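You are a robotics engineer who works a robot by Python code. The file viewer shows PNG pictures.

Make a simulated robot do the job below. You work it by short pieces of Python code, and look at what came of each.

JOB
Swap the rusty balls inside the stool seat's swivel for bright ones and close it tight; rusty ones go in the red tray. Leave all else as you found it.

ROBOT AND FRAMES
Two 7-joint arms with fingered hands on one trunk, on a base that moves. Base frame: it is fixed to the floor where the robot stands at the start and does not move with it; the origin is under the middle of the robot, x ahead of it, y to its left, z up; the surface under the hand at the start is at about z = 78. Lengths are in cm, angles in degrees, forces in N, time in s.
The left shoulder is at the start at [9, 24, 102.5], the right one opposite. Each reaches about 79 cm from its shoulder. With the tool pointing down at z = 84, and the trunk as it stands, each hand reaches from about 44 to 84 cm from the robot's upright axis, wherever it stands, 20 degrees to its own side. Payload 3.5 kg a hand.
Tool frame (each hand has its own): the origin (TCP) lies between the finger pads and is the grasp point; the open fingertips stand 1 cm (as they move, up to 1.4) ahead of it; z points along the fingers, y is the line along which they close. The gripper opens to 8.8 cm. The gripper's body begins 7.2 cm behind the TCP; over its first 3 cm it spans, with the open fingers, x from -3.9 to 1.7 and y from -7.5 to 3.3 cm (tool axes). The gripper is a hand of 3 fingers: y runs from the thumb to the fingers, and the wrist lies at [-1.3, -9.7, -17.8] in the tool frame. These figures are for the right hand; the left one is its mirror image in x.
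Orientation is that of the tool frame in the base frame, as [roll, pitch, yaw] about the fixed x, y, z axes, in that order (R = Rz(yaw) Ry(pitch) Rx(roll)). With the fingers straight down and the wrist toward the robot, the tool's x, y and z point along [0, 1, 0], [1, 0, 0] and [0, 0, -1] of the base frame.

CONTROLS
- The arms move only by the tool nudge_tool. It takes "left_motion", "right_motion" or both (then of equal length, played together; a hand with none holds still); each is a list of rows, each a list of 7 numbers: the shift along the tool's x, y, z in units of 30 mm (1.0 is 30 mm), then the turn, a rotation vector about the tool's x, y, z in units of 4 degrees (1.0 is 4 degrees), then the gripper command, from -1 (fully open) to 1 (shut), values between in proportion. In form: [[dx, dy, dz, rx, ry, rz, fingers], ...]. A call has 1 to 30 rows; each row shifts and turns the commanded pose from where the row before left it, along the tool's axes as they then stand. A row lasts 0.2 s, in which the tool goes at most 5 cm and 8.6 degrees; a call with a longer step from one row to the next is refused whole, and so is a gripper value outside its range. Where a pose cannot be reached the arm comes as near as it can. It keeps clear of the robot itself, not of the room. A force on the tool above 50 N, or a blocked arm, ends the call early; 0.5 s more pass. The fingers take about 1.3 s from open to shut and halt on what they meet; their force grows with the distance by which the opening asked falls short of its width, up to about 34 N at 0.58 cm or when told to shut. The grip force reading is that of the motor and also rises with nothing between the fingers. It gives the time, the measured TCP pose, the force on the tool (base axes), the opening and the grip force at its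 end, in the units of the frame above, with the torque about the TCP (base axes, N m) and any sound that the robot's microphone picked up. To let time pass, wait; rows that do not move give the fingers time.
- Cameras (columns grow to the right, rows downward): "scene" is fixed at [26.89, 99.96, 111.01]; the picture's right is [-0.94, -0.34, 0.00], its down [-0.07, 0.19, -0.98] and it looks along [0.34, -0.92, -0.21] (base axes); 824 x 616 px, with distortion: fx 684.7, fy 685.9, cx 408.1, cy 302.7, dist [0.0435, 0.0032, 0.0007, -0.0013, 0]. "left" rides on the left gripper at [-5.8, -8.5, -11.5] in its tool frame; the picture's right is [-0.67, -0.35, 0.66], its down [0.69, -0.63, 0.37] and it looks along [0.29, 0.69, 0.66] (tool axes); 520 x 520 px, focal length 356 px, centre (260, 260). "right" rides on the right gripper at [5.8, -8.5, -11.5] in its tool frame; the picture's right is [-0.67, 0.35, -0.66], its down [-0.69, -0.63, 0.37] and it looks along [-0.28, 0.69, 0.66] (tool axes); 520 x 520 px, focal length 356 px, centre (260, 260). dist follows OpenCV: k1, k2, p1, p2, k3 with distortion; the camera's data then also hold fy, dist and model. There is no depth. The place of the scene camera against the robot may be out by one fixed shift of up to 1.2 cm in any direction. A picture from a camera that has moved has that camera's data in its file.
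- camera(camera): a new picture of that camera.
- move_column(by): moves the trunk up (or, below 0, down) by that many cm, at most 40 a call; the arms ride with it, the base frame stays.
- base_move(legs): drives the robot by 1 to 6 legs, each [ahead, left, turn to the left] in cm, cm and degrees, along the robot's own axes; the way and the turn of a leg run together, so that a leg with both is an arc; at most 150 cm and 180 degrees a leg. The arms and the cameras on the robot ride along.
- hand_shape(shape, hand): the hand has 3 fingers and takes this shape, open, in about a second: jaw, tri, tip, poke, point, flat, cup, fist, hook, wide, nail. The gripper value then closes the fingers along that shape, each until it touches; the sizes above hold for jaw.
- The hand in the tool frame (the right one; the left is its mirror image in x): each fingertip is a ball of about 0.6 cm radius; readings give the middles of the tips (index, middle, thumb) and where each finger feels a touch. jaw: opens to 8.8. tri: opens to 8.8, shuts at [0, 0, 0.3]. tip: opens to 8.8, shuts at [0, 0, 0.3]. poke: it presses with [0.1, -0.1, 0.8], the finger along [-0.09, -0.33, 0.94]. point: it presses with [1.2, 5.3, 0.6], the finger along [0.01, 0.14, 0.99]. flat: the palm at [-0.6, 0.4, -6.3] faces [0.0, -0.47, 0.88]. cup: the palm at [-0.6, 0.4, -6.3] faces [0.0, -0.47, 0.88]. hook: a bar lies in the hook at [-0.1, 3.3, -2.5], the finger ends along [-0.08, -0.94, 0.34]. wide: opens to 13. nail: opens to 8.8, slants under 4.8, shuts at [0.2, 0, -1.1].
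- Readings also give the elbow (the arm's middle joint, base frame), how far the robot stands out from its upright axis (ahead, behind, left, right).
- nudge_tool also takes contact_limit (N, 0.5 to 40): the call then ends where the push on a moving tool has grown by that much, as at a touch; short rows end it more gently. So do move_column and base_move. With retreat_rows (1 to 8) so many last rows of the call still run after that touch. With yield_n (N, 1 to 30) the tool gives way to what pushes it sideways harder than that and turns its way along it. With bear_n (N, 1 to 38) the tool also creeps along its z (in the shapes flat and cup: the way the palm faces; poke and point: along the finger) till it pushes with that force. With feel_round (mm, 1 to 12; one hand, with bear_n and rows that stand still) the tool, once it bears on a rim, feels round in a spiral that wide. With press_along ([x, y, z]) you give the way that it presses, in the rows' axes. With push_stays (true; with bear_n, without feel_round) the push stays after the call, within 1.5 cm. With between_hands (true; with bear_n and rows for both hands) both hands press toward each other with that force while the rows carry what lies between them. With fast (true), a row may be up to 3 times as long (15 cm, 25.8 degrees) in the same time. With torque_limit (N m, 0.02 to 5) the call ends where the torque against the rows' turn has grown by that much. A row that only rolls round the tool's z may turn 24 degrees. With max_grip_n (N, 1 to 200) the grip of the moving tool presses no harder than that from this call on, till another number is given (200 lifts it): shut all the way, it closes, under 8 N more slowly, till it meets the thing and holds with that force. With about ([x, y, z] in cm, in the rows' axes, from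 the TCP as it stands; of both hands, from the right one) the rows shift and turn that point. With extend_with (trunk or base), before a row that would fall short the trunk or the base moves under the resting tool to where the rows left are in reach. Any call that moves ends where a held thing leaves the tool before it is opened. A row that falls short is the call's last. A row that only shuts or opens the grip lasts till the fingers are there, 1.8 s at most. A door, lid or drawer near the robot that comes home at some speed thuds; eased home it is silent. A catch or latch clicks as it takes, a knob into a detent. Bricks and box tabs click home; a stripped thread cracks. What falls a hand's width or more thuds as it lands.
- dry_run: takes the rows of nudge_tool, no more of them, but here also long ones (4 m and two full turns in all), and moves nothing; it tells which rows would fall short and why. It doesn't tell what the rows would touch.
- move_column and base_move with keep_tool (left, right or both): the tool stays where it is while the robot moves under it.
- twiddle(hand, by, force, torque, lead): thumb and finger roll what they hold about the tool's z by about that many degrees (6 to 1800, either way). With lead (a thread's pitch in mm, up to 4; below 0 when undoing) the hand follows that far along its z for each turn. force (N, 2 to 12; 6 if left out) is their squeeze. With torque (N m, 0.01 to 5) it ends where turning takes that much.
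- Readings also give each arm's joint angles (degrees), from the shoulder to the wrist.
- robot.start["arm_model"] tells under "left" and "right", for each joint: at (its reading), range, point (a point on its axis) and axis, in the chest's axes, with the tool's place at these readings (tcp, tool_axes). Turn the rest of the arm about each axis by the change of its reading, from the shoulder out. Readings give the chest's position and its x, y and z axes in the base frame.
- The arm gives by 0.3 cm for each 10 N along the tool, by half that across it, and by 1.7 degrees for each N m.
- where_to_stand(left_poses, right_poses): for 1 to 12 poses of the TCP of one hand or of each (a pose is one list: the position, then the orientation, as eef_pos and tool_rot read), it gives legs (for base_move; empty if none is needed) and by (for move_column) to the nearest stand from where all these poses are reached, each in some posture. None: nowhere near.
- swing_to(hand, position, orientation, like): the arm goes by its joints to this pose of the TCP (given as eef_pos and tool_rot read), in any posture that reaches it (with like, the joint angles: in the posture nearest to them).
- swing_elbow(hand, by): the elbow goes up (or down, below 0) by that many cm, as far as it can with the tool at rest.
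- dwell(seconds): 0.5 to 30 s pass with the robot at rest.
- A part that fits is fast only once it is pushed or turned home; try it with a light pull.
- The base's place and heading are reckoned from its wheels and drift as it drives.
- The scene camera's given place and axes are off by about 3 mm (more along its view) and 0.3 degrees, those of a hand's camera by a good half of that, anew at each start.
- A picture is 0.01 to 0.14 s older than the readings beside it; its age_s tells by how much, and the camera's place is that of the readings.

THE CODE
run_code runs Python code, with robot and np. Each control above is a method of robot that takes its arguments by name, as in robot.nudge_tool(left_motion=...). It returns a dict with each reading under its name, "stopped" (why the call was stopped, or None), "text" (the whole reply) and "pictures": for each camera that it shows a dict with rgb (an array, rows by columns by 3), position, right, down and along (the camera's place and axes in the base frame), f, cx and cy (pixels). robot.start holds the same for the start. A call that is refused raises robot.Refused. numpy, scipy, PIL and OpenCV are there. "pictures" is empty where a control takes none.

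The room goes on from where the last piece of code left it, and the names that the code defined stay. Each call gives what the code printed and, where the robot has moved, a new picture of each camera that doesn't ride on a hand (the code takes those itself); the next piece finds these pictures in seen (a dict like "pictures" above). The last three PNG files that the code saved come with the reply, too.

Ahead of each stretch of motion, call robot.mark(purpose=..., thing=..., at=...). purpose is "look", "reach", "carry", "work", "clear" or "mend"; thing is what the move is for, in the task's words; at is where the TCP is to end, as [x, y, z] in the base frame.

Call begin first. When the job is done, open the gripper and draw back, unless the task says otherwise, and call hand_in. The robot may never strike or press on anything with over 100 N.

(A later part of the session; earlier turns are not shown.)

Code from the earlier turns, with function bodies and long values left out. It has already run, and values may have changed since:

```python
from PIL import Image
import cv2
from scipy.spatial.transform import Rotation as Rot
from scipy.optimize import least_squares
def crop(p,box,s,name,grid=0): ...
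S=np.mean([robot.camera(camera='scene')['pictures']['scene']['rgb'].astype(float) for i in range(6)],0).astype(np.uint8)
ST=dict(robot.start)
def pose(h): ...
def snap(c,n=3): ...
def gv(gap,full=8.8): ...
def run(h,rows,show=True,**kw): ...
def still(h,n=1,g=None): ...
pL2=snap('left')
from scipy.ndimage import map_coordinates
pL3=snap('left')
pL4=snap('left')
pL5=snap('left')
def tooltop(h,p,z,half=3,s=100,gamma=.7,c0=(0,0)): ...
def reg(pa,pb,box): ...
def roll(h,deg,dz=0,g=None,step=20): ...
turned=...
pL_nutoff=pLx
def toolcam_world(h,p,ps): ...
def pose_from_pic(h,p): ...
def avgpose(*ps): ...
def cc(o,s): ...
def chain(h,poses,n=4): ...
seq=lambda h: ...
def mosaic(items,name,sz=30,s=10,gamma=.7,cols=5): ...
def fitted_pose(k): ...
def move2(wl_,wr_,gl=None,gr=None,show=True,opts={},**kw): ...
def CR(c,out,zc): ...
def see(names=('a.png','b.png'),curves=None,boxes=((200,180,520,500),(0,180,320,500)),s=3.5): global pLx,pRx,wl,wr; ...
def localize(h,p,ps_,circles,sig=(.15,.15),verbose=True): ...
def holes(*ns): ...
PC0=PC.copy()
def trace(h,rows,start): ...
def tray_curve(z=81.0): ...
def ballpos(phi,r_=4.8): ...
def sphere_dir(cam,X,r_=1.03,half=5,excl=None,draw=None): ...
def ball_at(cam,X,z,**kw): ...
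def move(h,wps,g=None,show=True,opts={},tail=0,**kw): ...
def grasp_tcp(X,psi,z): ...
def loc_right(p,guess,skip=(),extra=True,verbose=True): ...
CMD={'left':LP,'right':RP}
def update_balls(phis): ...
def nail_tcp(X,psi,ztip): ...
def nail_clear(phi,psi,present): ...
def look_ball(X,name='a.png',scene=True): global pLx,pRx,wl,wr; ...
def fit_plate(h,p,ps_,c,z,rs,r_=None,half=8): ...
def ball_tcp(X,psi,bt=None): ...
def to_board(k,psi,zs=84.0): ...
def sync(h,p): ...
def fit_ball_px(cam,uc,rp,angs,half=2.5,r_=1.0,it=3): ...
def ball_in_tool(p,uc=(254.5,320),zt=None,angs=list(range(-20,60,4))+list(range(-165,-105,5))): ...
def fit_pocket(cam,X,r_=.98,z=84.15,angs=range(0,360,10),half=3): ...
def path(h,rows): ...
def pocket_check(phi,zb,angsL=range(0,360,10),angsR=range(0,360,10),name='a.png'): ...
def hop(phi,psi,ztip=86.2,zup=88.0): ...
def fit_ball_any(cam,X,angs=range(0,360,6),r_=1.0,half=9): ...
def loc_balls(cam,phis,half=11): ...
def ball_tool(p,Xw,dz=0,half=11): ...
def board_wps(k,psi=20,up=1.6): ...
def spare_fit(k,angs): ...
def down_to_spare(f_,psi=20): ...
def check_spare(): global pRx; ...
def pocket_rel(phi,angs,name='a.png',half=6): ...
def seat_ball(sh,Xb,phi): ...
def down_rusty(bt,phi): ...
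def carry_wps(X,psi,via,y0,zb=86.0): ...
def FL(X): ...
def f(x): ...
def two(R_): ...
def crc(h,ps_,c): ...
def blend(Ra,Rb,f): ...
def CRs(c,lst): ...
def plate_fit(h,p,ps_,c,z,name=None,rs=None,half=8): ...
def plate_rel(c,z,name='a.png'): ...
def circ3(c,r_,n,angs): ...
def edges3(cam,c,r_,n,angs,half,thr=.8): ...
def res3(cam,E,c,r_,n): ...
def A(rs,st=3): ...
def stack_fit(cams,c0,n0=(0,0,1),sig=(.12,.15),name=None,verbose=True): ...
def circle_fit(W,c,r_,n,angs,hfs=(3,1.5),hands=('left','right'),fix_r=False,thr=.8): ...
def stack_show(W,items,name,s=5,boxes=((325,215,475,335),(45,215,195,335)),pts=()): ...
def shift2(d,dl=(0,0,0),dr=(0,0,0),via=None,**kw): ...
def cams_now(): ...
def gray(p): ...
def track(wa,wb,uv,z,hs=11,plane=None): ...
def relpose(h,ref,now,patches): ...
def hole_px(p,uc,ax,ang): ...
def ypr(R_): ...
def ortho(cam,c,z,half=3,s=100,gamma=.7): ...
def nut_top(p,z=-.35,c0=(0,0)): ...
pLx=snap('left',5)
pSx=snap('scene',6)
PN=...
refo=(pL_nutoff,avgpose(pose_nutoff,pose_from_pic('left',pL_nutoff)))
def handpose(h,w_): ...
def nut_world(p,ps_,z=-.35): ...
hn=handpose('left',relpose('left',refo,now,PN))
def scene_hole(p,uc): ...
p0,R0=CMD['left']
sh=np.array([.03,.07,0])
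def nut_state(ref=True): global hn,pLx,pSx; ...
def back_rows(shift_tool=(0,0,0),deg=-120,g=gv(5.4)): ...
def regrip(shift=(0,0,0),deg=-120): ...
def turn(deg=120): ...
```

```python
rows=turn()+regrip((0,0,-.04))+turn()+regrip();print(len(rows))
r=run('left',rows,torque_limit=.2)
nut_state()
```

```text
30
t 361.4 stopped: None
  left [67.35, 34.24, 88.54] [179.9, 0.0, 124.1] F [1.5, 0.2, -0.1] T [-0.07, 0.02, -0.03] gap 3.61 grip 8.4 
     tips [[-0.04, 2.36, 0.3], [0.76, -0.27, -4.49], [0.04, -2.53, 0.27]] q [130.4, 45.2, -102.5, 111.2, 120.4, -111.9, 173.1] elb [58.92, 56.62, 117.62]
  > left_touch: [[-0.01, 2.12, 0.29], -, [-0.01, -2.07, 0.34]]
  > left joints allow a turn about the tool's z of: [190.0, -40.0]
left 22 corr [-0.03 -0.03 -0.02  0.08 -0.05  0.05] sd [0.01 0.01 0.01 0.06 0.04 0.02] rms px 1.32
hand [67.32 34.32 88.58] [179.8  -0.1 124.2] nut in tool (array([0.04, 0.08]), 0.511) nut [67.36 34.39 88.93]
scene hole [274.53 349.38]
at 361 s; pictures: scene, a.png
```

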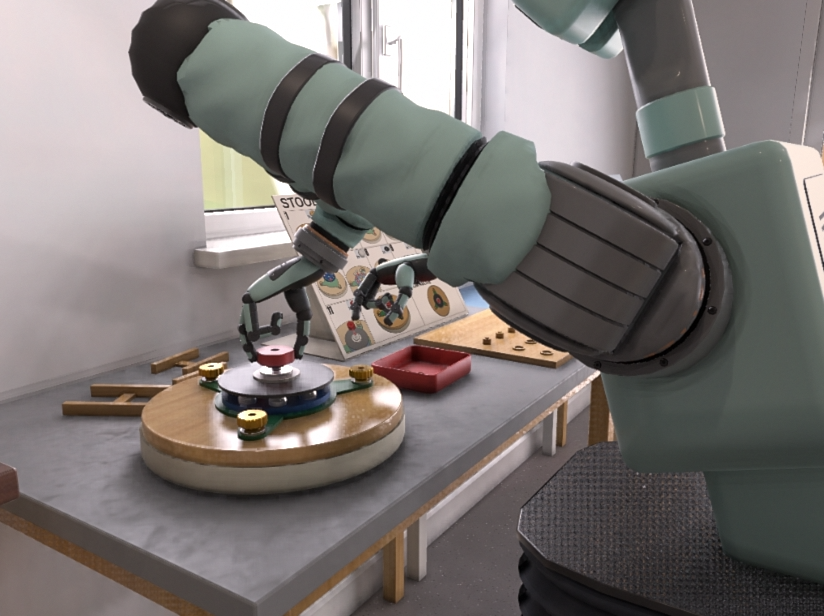

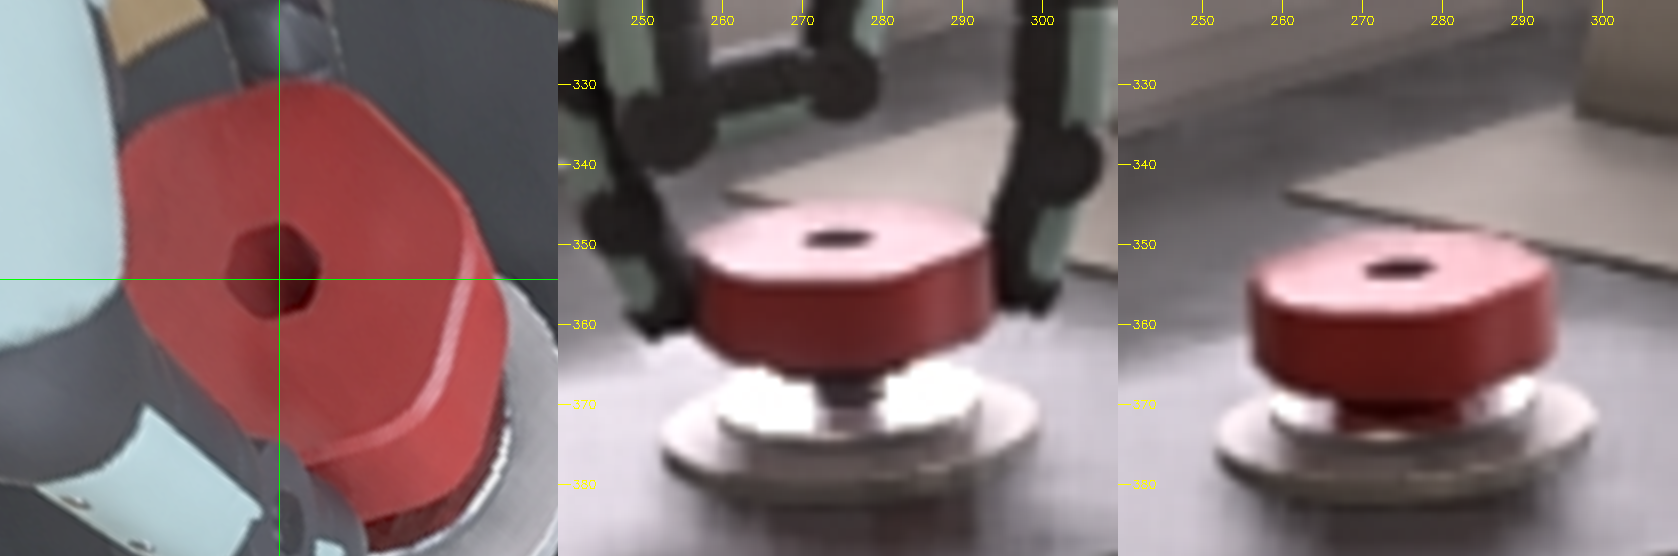

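```python
def cycle(deg,shift=(0,0,0),tl=.2,show=False):
    r=run('left',roll('left',deg,.15*deg/360,g=1.0,step=22)+regrip(shift,-deg),show=show,torque_limit=tl)
    print(r['time'],r['stopped'],ST['left_eef_pos'],ST['left_tool_rot'],ST['left_wrist_force']);return r
for deg in(130,130,124):
    r=cycle(deg)
    if r['stopped']: break
nut_state(not r['stopped'])
```

```text
367.3 None [67.37, 34.27, 88.54] [-179.9, 0.1, 123.8] [0.4, 0.1, -0.1]
373.0 None [67.39, 34.3, 88.62] [179.9, 0.2, 124.0] [0.9, 0.4, 0.2]
378.5 None [67.41, 34.31, 88.6] [-179.8, 0.0, 124.1] [0.6, 0.0, -0.4]
left 22 corr [-0.07 -0.07 -0.13  0.05 -0.08  0.06] sd [0.01 0.01 0.01 0.06 0.04 0.02] rms px 0.72
hand [67.28 34.28 88.51] [-180.     0.1  124.3] nut in tool (array([-0.  ,  0.06]), 0.505) nut [67.33 34.31 88.86]
scene hole [274.63 350.62]
at 378 s; pictures: scene, a.png
```

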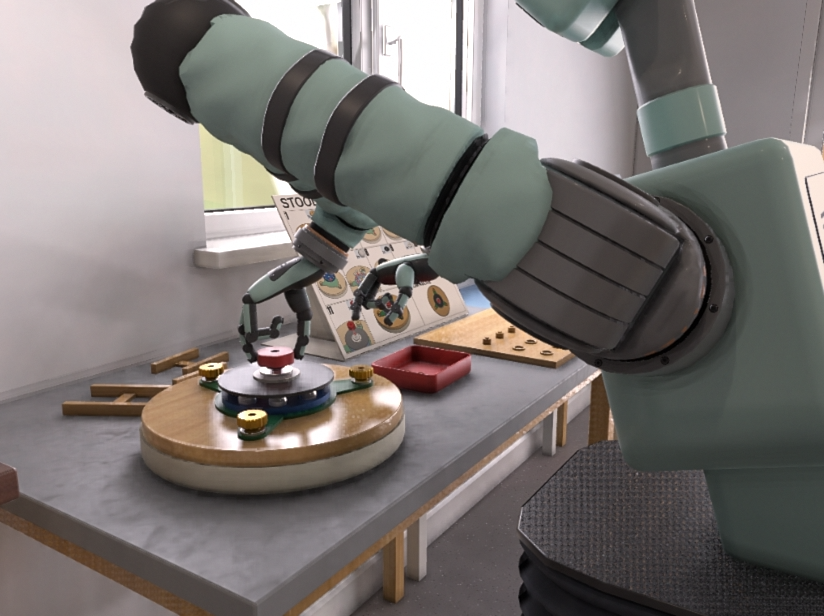

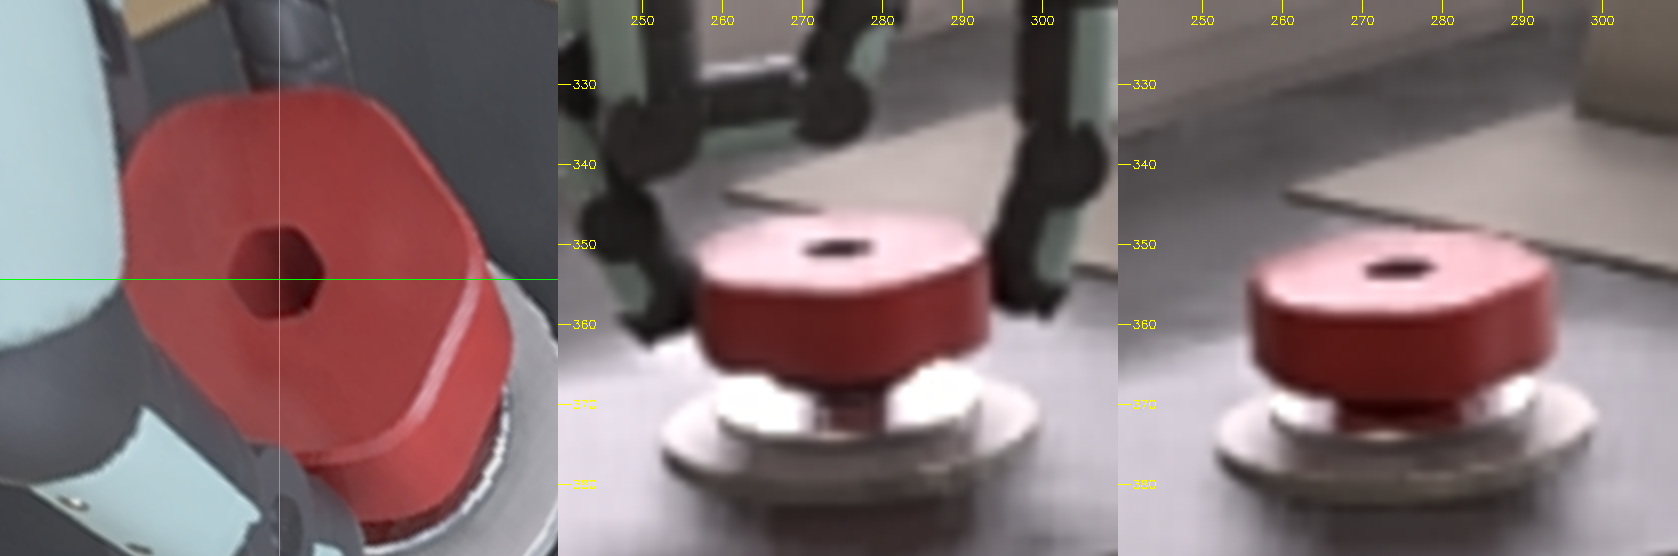

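```python
for deg,sh in((125,(0,.04,.08)),(125,(0,0,.02)),(125,(0,0,0)),(125,(0,0,0))):
    r=cycle(deg,sh)
    if r['stopped']: break
nut_state(not r['stopped'])
```

```text
384.0 None [67.36, 34.31, 88.29] [-180.0, 0.1, 123.8] [0.8, 0.9, 1.0]
389.9 None [67.44, 34.49, 88.32] [-179.9, -0.1, 123.9] [1.9, 0.8, -0.1]
395.8 None [67.34, 34.3, 88.32] [-180.0, 0.2, 123.8] [1.2, 0.2, 0.2]
401.7 None [67.4, 34.2, 88.18] [179.8, 0.1, 124.0] [2.0, 0.6, -0.3]
left 21 corr [-0.04 -0.11 -0.09  0.12 -0.05  0.11] sd [0.01 0.01 0.01 0.06 0.04 0.02] rms px 0.78
hand [67.37 34.2  88.17] [179.6   0.  124.2] nut in tool (array([0.19, 0.15]), 0.514) nut [67.38 34.44 88.52]
scene hole [274.59 352.25]
at 402 s; pictures: scene, a.png
```

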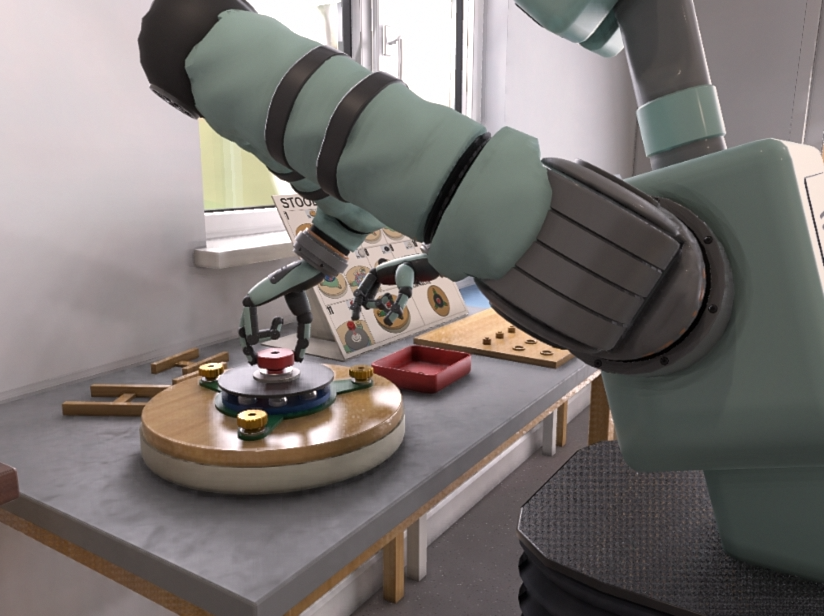

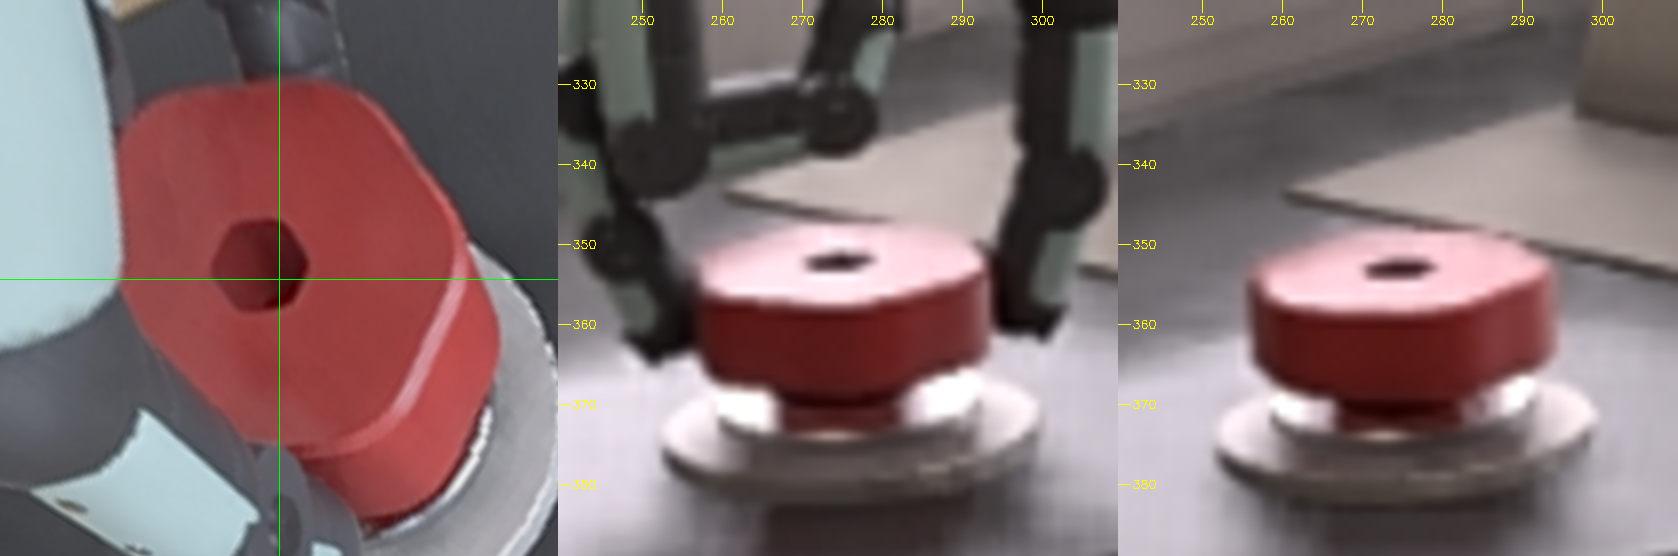

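```python
r=run('left',roll('left',125,0.0,g=1.0,step=16),torque_limit=.18,max_grip_n=16,about=[.12,.04,0])
if not r['stopped']:
    r=run('left',regrip((.12,.04,-.03),-125),max_grip_n=200)
nut_state(not r['stopped'])
```

```text
t 403.9 stopped: None
  left [67.26, 34.5, 88.26] [179.8, 0.0, -0.6] F [-2.1, -1.9, -0.1] T [-0.06, 0.01, 0.06] gap 3.49 grip 16.1 
     tips [[0.09, 2.49, 0.3], [0.7, -0.15, -4.94], [0.07, -2.43, 0.1]] q [97.6, 68.2, -71.8, 108.7, 124.2, -61.1, -3.5] elb [58.21, 71.52, 106.92]
  > left_touch: [[0.07, 2.22, 0.29], -, [0.01, -2.01, 0.17]]
  > left joints allow a turn about the tool's z of: [60.0, -160.0]
t 408.2 stopped: None
  left [67.3, 34.46, 88.28] [179.9, 0.1, 124.0] F [-0.2, 0.1, 0.0] T [-0.02, -0.01, 0.03] gap 3.17 grip 34.0 
     tips [[0.01, 2.42, 0.28], [0.64, -0.25, -4.4], [-0.03, -2.44, 0.18]] q [132.1, 44.6, -105.5, 111.5, 119.1, -108.0, 171.8] elb [58.36, 56.57, 118.47]
  > left_touch: [[-0.02, 2.06, 0.27], -, [-0.07, -2.13, 0.2]]
  > left joints allow a turn about the tool's z of: [190.0, -40.0]
left 22 corr [ 0.01 -0.05 -0.13  0.11 -0.04 -0.01] sd [0.01 0.01 0.01 0.06 0.04 0.02] rms px 1.58
hand [67.27 34.34 88.19] [179.8   0.  124. ] nut in tool (array([-0.03,  0.09]), 0.508) nut [67.35 34.37 88.54]
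scene hole [274.68 352.67]
at 408 s; pictures: scene, a.png
```

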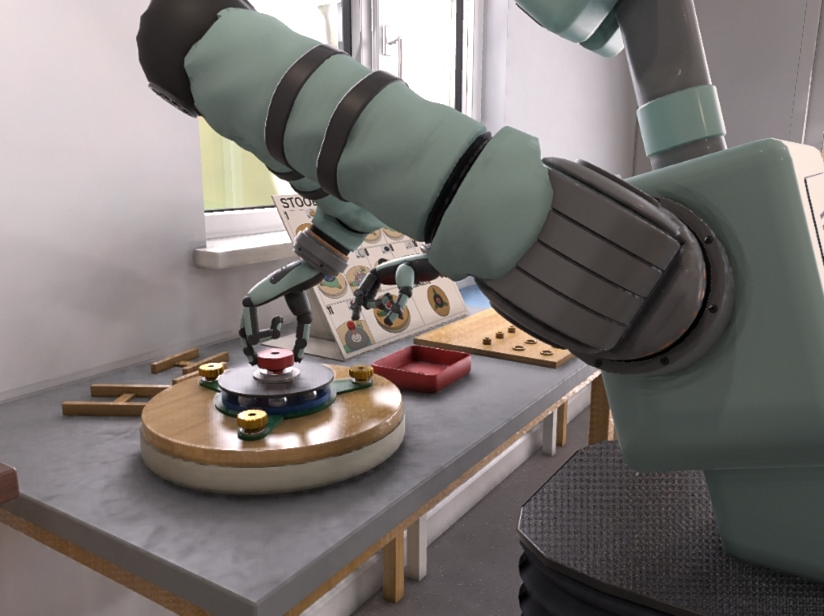

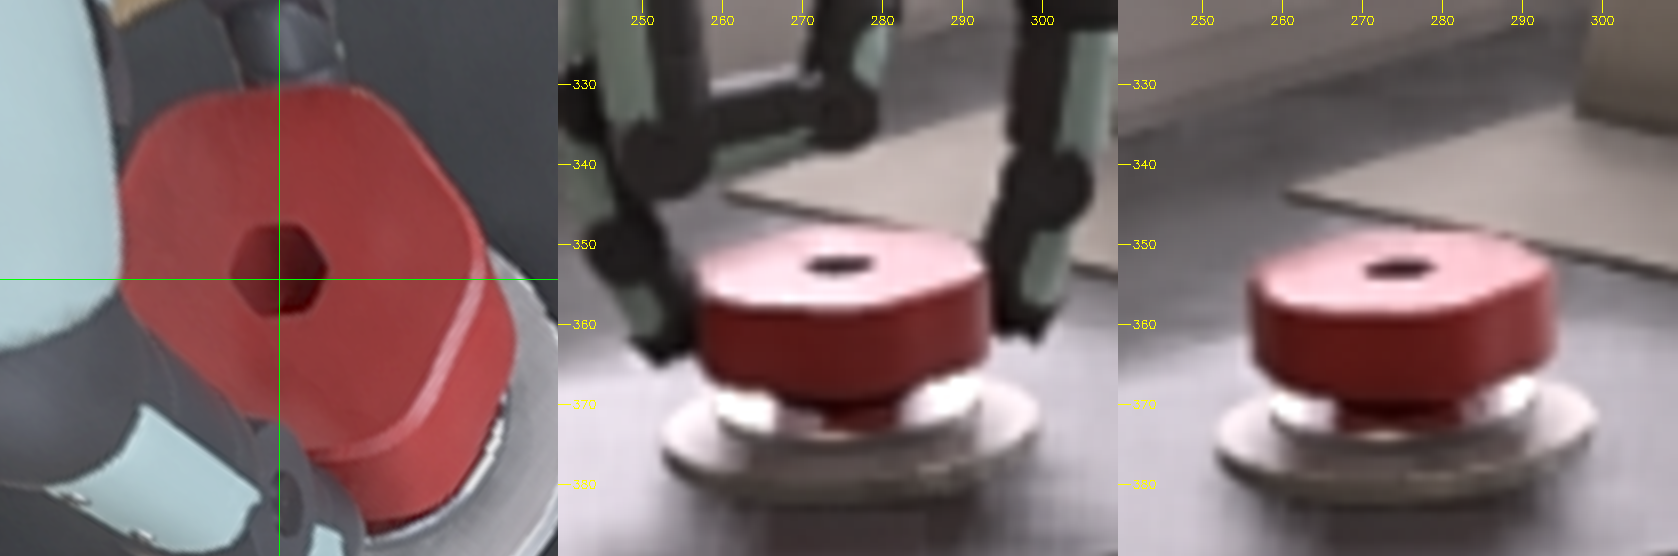

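```python
def nut_angle(p,z=-.35):
    """angle of the nut's flats in the tool frame (ccw from above), from the top's outline"""
    c_=nut_top(p,z)[0];a=tooltop('left',p,z,half=3,s=100,gamma=1,c0=c_).astype(float);a[300,:]=a[298,:];a[:,300]=a[:,298]
    m=cv2.GaussianBlur((a[:,:,0]-a[:,:,1])/(a[:,:,0]+20),(0,0),2);th=np.radians(np.arange(45,136,2.));rr=np.arange(165,250,.5);out=[]
    for t_ in th:
        pr_=map_coordinates(m,[300-rr*np.sin(t_),300+rr*np.cos(t_)],order=1);out.append(rr[np.argmin(np.gradient(pr_))])
    out=np.array(out)
    def f(x):
        d=(th-np.pi/2-x[0]+np.pi/6)%(np.pi/3)-np.pi/6;return np.minimum(x[1]/np.cos(d),x[1]*1.1)-out
    s=min((least_squares(f,[a0,196],loss='soft_l1',f_scale=2) for a0 in np.radians([-20,0,20])),key=lambda s:s.cost)
    return round(float(np.degrees(s.x[0])),1),round(float(s.x[1])/100,2)
print('before',nut_angle(pLx),'nutoff',nut_angle(pL_nutoff),'pL4 (tight, as found)',nut_angle(pL4),ypr(pose_from_pic('left',pL4)[1]))
pS_pre=pSx
r=run('left',roll('left',132,.03,g=1.0,step=7)+still('left',2,1.0),torque_limit=.15)
nut_state(False);print(nut_angle(pLx))
```

```text
before (3.2, 2.0) nutoff (5.2, 1.98) pL4 (tight, as found) (21.2, 1.99) [179.6   0.1 145.1]
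t 412.9 stopped: None
  left [67.42, 34.4, 88.19] [179.6, 0.2, -8.1] F [0.1, -1.0, 0.0] T [-0.03, 0.02, 0.07] gap 2.83 grip 34.2 
     tips [[0.01, 2.42, 0.28], [0.69, -0.17, -4.95], [0.25, -2.29, 0.17]] q [96.3, 66.4, -69.9, 105.0, 131.1, -65.8, -12.8] elb [58.66, 70.69, 106.04]
  > left_touch: [[0.15, 2.18, 0.25], -, [0.19, -1.95, 0.2]]
  > left joints allow a turn about the tool's z of: [60.0, -170.0]
scene hole [274.86 353.21]
(14.7, 1.97)
at 413 s; pictures: scene, a.png
```

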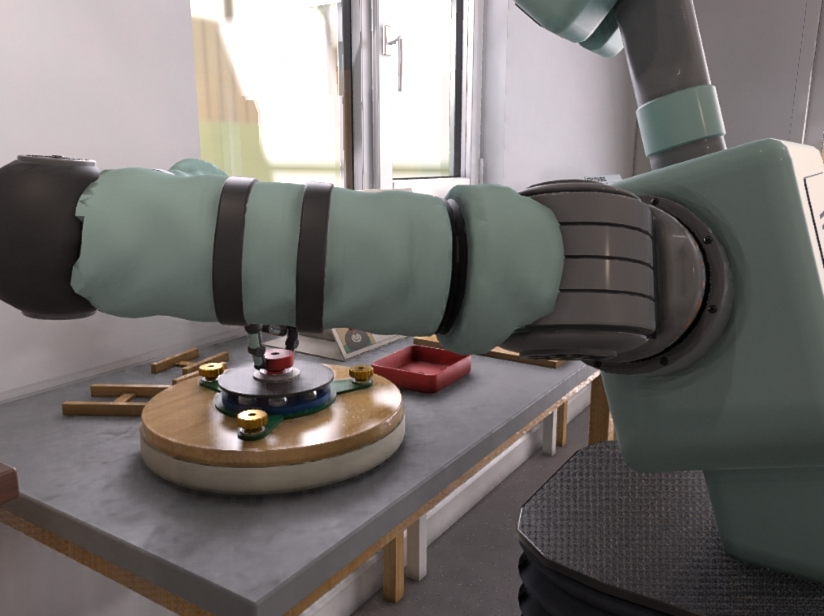

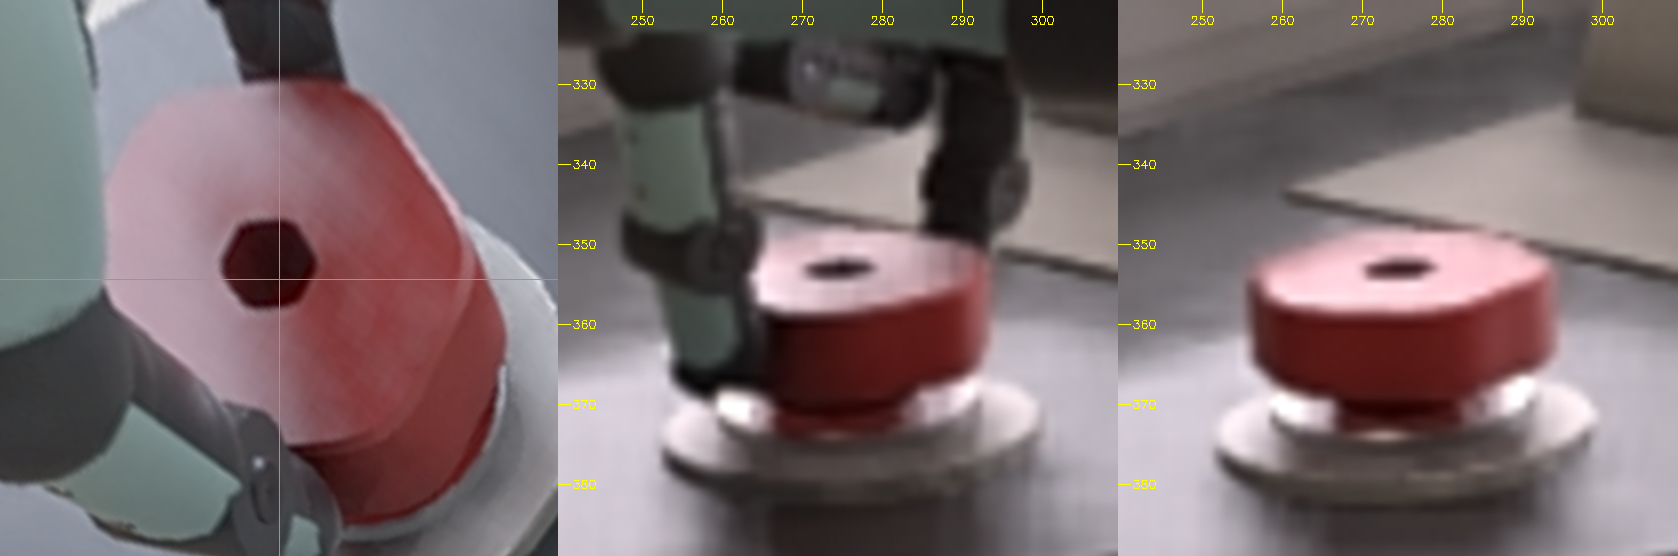

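```python
r=run('left',roll('left',40,.0,g=1.0,step=4)+still('left',2,1.0),torque_limit=.15)
nut_state(False);print(nut_angle(pLx))
```

```text
t 417.2 stopped: None
  left [67.35, 34.45, 88.17] [-179.8, -0.3, -47.9] F [3.5, -1.3, 0.2] T [-0.05, 0.01, 0.18] gap 2.81 grip 34.2 
     tips [[0.12, 2.36, 0.35], [0.69, -0.17, -4.95], [0.0, -2.26, 0.21]] q [97.6, 54.9, -67.6, 87.0, 156.6, -97.8, -43.6] elb [60.81, 64.92, 104.6]
  > left_touch: [[0.08, 2.23, 0.24], -, [-0.02, -2.02, 0.23]]
  > left joints allow a turn about the tool's z of: [10.0, -210.0]
scene hole [274.72 353.2 ]
(-43.3, 1.99)
at 417 s; pictures: scene, a.png
```

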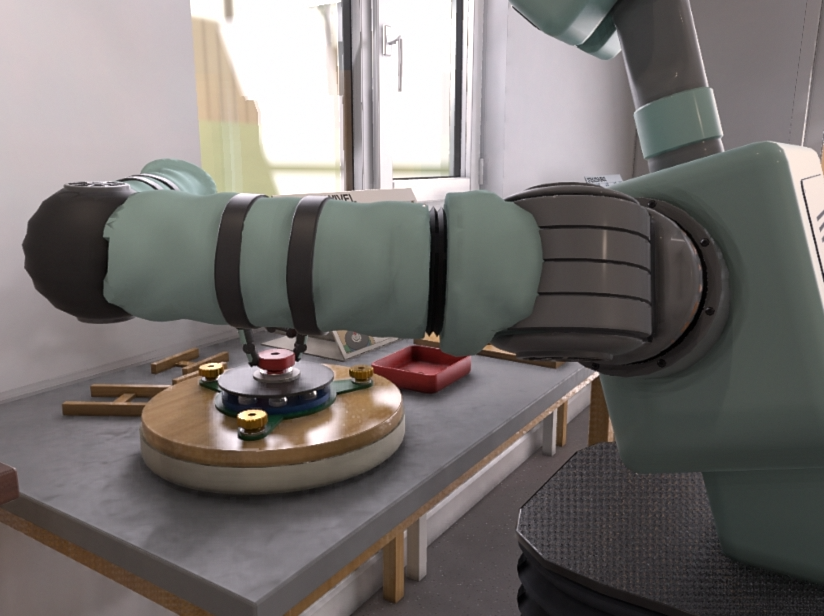

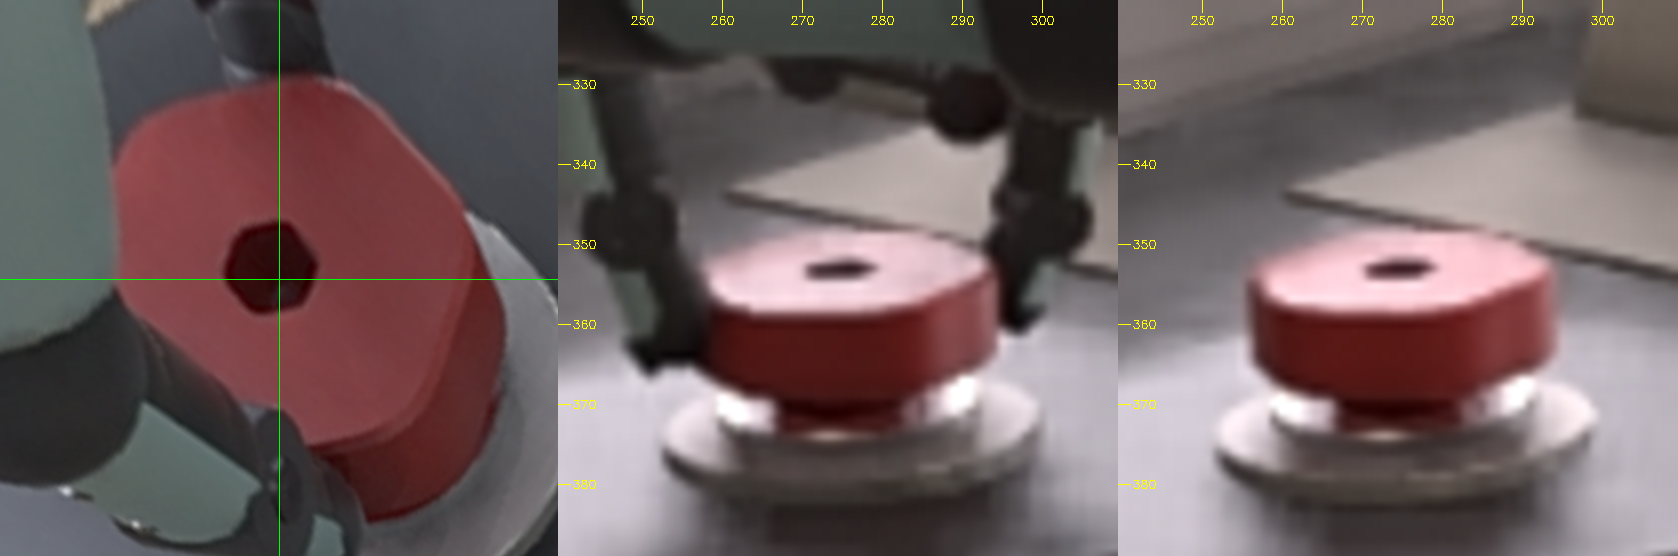

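```python
r=run('left',regrip((.05,.08,0),-77)+still('left',2,1.0))
nut_state(False);print(nut_angle(pLx),nut_top(pLx))
def world_angle(p): return round((nut_angle(p)[0]+ypr(pose_from_pic('left',p)[1])[2]-90)%60,1)
print('now',world_angle(pLx))
# as found
for nm in('pL2','pL3','pL4'):
    p_=globals()[nm];t_,R_=pose_from_pic('left',p_);print(nm,t_.round(2),ypr(R_))
for nm in('pR2','pR3','pR4'):
    p_=globals()[nm];t_,R_=pose_from_pic('right',p_);print(nm,t_.round(2),ypr(R_))
Image.fromarray(np.hstack([ortho(toolcam_world('left',p_,pose_from_pic('left',p_)),PC0,88.53,s=80) for p_ in(pL2,pL3,pLx)])).save('b.png')
```

```text
t 421.3 stopped: None
  left [67.21, 34.37, 88.33] [179.7, 0.0, 29.2] F [-1.1, 1.0, 0.1] T [0.03, 0.03, 0.06] gap 2.98 grip 34.1 
     tips [[0.12, 2.36, 0.35], [0.68, -0.33, -4.55], [-0.07, -2.33, 0.22]] q [105.8, 71.1, -80.9, 119.8, 95.6, -56.6, 46.3] elb [56.97, 71.39, 109.42]
  > left_touch: [[-0.01, 2.23, 0.32], -, [0.01, -1.96, 0.22]]
  > left joints allow a turn about the tool's z of: [90.0, -130.0]
scene hole [273.08 350.18]
(-6.8, 1.93) (array([-0.01,  0.04]), 0.512)
now 52.6
pL2 [67.45 34.44 93.57] [-179.9    0.    55.1]
pL3 [67.57 34.3  88.08] [-179.8    0.1   55.1]
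pL4 [67.28 34.49 88.53] [179.6   0.1 145.1]
pR2 [58.06 13.93 90.25] [179.8   0.  135. ]
pR3 [58.08 13.83 90.15] [179.9   0.  135. ]
pR4 [58.09 13.83 90.14] [179.9   0.  135. ]
at 421 s; pictures: scene, a.png, b.png
```

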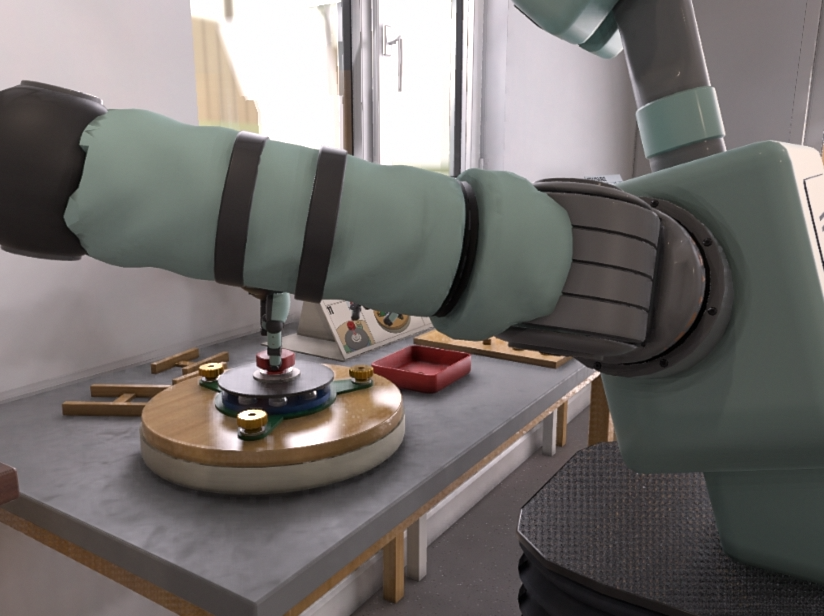

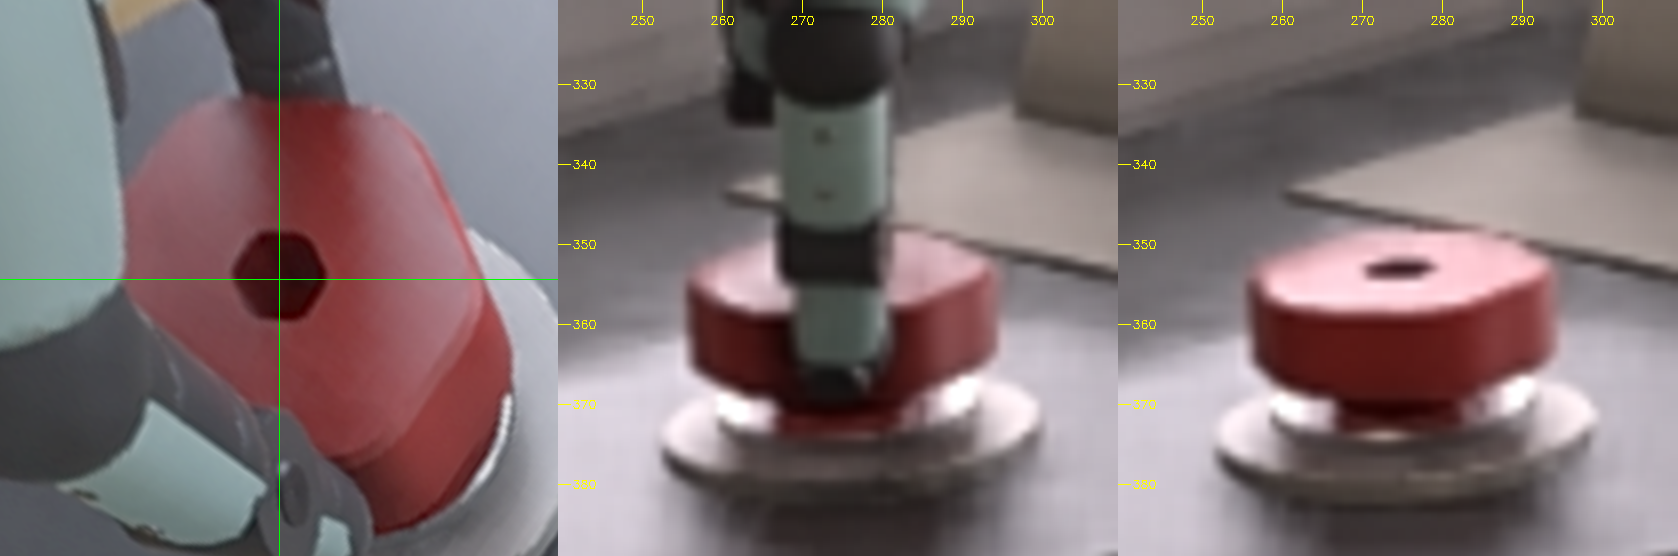

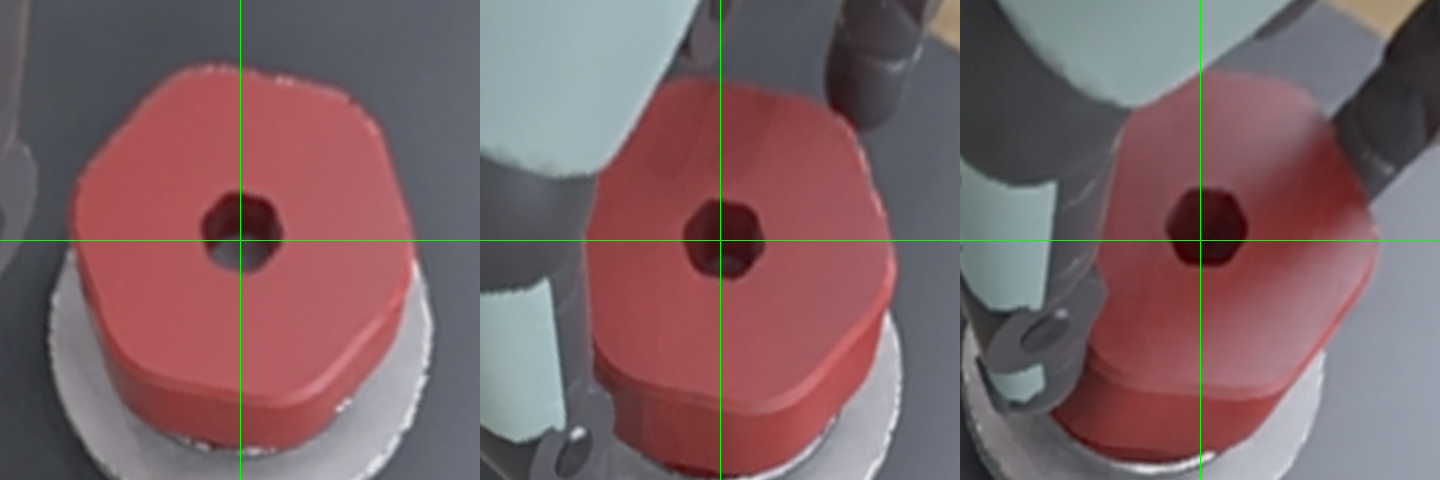

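```python
def sock_angle(p,z=-.35):
    c_=nut_top(p,z)[0];a=tooltop('left',p,z,half=1,s=150,gamma=1,c0=c_).astype(float);a[150,:]=a[148,:];a[:,150]=a[:,148]
    m=cv2.GaussianBlur(a[:,:,0],(0,0),2);th=np.radians(np.arange(0,360,3.));rr=np.arange(55,100,.25)
    out=np.array([rr[np.argmax(np.gradient(map_coordinates(m,[150-rr*np.sin(t_),150+rr*np.cos(t_)],order=1)))] for t_ in th])
    z6=np.sum((out-out.mean())*np.exp(6j*(th-np.pi/2)));return round(float((np.degrees(np.angle(-z6))/6)),1)
def wang(p,z=-.35):
    y=ypr(pose_from_pic('left',p)[1])[2]-90;return round((sock_angle(p,z)+y+30)%60-30,1),round((nut_angle(p,z)[0]+y+30)%60-30,1)
print('as found',wang(pL3,-.45),'now',wang(pLx))
def seat_moved(p): return reg({'rgb':np.array(S).astype(np.uint8)},p,(232,405,275,445)),reg({'rgb':np.array(S).astype(np.uint8)},p,(345,360,380,392))
print(seat_moved(pSx))
r=run('left',roll('left',45,0,g=1.0,step=2.5),torque_limit=.27)
nut_state(False);print(wang(pLx),nut_angle(pLx),seat_moved(pSx))
```

```text
as found (np.float64(-10.9), np.float64(-12.4)) now (np.float64(-4.6), np.float64(-7.4))
((array([ 0.  , -0.01], dtype=float32), 0.943), (array([ 0.13, -0.06], dtype=float32), 0.964))
t 425.3 stopped: stopped in row 8 (left hand): the torque grew by the amount asked; the commanded pose is now the measured one
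  left [67.25, 34.39, 88.31] [179.9, 0.1, 12.7] F [-1.2, 1.8, 1.9] T [-0.04, 0.02, 0.31] gap 2.95 grip 34.0 
     tips [[-0.06, 2.49, 0.29], [0.69, -0.17, -4.97], [-0.07, -2.33, 0.22]] q [101.9, 70.3, -76.7, 113.7, 112.0, -55.8, 16.5] elb [57.59, 71.69, 108.63]
  > left_touch: [[0.01, 2.22, 0.27], -, [0.07, -1.97, 0.23]]
  > left joints allow a turn about the tool's z of: [80.0, -150.0]
  > stopped in row 8 (left hand): the torque grew by the amount asked; the commanded pose is now the measured one
scene hole [271.92 352.72]
(np.float64(-19.7), np.float64(28.3)) (45.5, 1.97) ((array([ 0.01, -0.02], dtype=float32), 0.933), (array([ 0.08, -0.07], dtype=float32), 0.964))
at 425 s; pictures: scene, a.png
```

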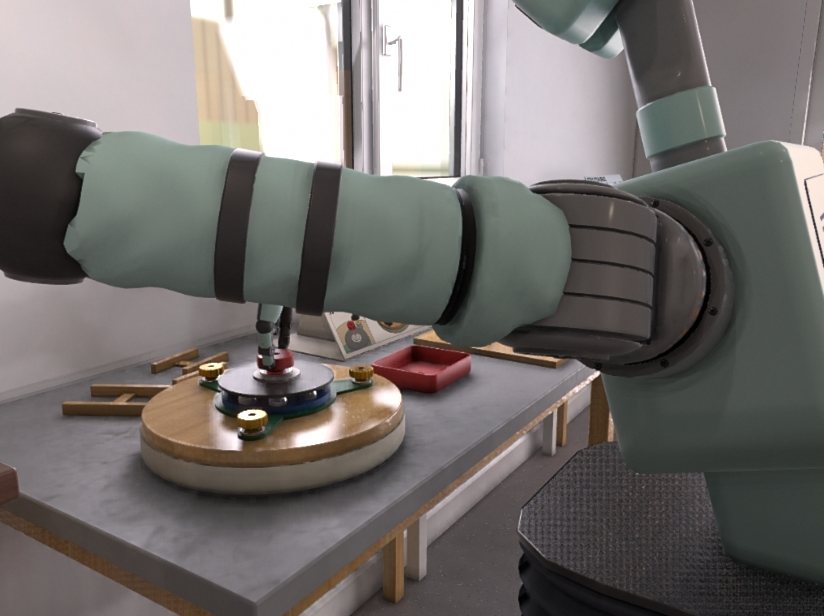

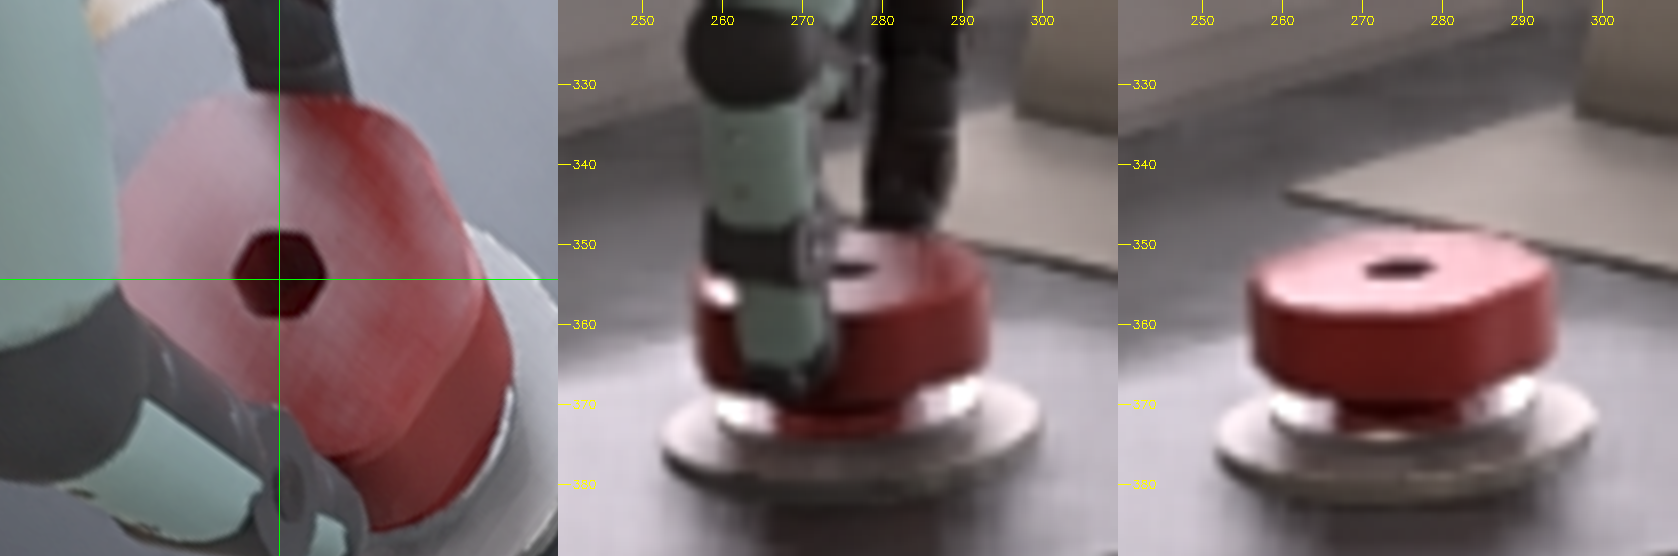

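```python
import linecache
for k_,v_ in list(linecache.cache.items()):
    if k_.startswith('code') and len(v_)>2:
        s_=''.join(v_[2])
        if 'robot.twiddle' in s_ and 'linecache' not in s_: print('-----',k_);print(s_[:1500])
print(turned)
Image.fromarray(np.hstack([ortho(toolcam_world('left',p_,pose_from_pic('left',p_)),PC0,z_,s=80) for p_,z_ in((pL3,88.53),(pL4,88.58),(pL5,88.7))])).save('b.png')
```

```text
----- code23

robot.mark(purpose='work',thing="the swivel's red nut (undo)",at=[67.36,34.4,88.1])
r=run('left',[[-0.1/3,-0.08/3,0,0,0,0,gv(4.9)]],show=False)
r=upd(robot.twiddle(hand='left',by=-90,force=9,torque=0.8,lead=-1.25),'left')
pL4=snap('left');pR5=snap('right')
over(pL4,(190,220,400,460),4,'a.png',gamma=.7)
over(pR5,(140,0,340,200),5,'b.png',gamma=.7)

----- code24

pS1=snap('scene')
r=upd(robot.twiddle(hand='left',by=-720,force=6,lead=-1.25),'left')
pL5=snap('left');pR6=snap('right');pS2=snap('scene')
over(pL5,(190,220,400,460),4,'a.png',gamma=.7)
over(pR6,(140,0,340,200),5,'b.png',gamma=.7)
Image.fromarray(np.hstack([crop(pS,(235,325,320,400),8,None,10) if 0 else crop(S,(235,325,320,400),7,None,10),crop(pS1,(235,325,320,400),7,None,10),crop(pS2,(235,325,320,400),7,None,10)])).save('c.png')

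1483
at 425 s; pictures: b.png
```

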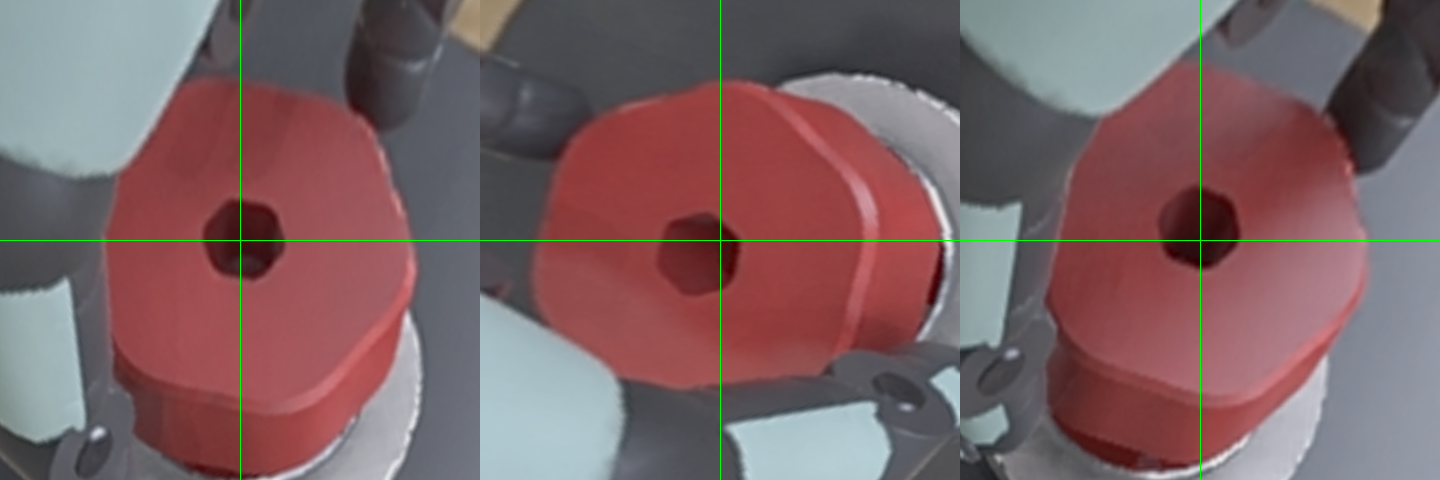

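```python
r=run('left',roll('left',26,0,g=1.0,step=2),torque_limit=.17)
nut_state(False);print(wang(pLx),sock_angle(pLx),seat_moved(pSx))
```

```text
t 428.4 stopped: stopped in row 9 (left hand): the torque grew by the amount asked; the commanded pose is now the measured one
  left [67.26, 34.4, 88.33] [179.9, -0.1, -0.9] F [-1.0, 3.3, 0.2] T [-0.03, -0.01, 0.44] gap 2.94 grip 34.1 
     tips [[-0.06, 2.49, 0.29], [0.69, -0.17, -4.97], [-0.07, -2.33, 0.22]] q [98.5, 68.2, -72.3, 108.3, 125.0, -61.4, -3.9] elb [58.15, 71.07, 107.25]
  > left_touch: [[0.07, 2.19, 0.28], -, [-0.03, -2.02, 0.21]]
  > left joints allow a turn about the tool's z of: [60.0, -170.0]
  > stopped in row 9 (left hand): the torque grew by the amount asked; the commanded pose is now the measured one
scene hole [273.18 352.95]
(np.float64(27.5), np.float64(12.8)) -1.7 ((array([-0.06,  0.02], dtype=float32), 0.93), (array([ 0.15, -0.07], dtype=float32), 0.964))
at 428 s; pictures: scene, a.png
```

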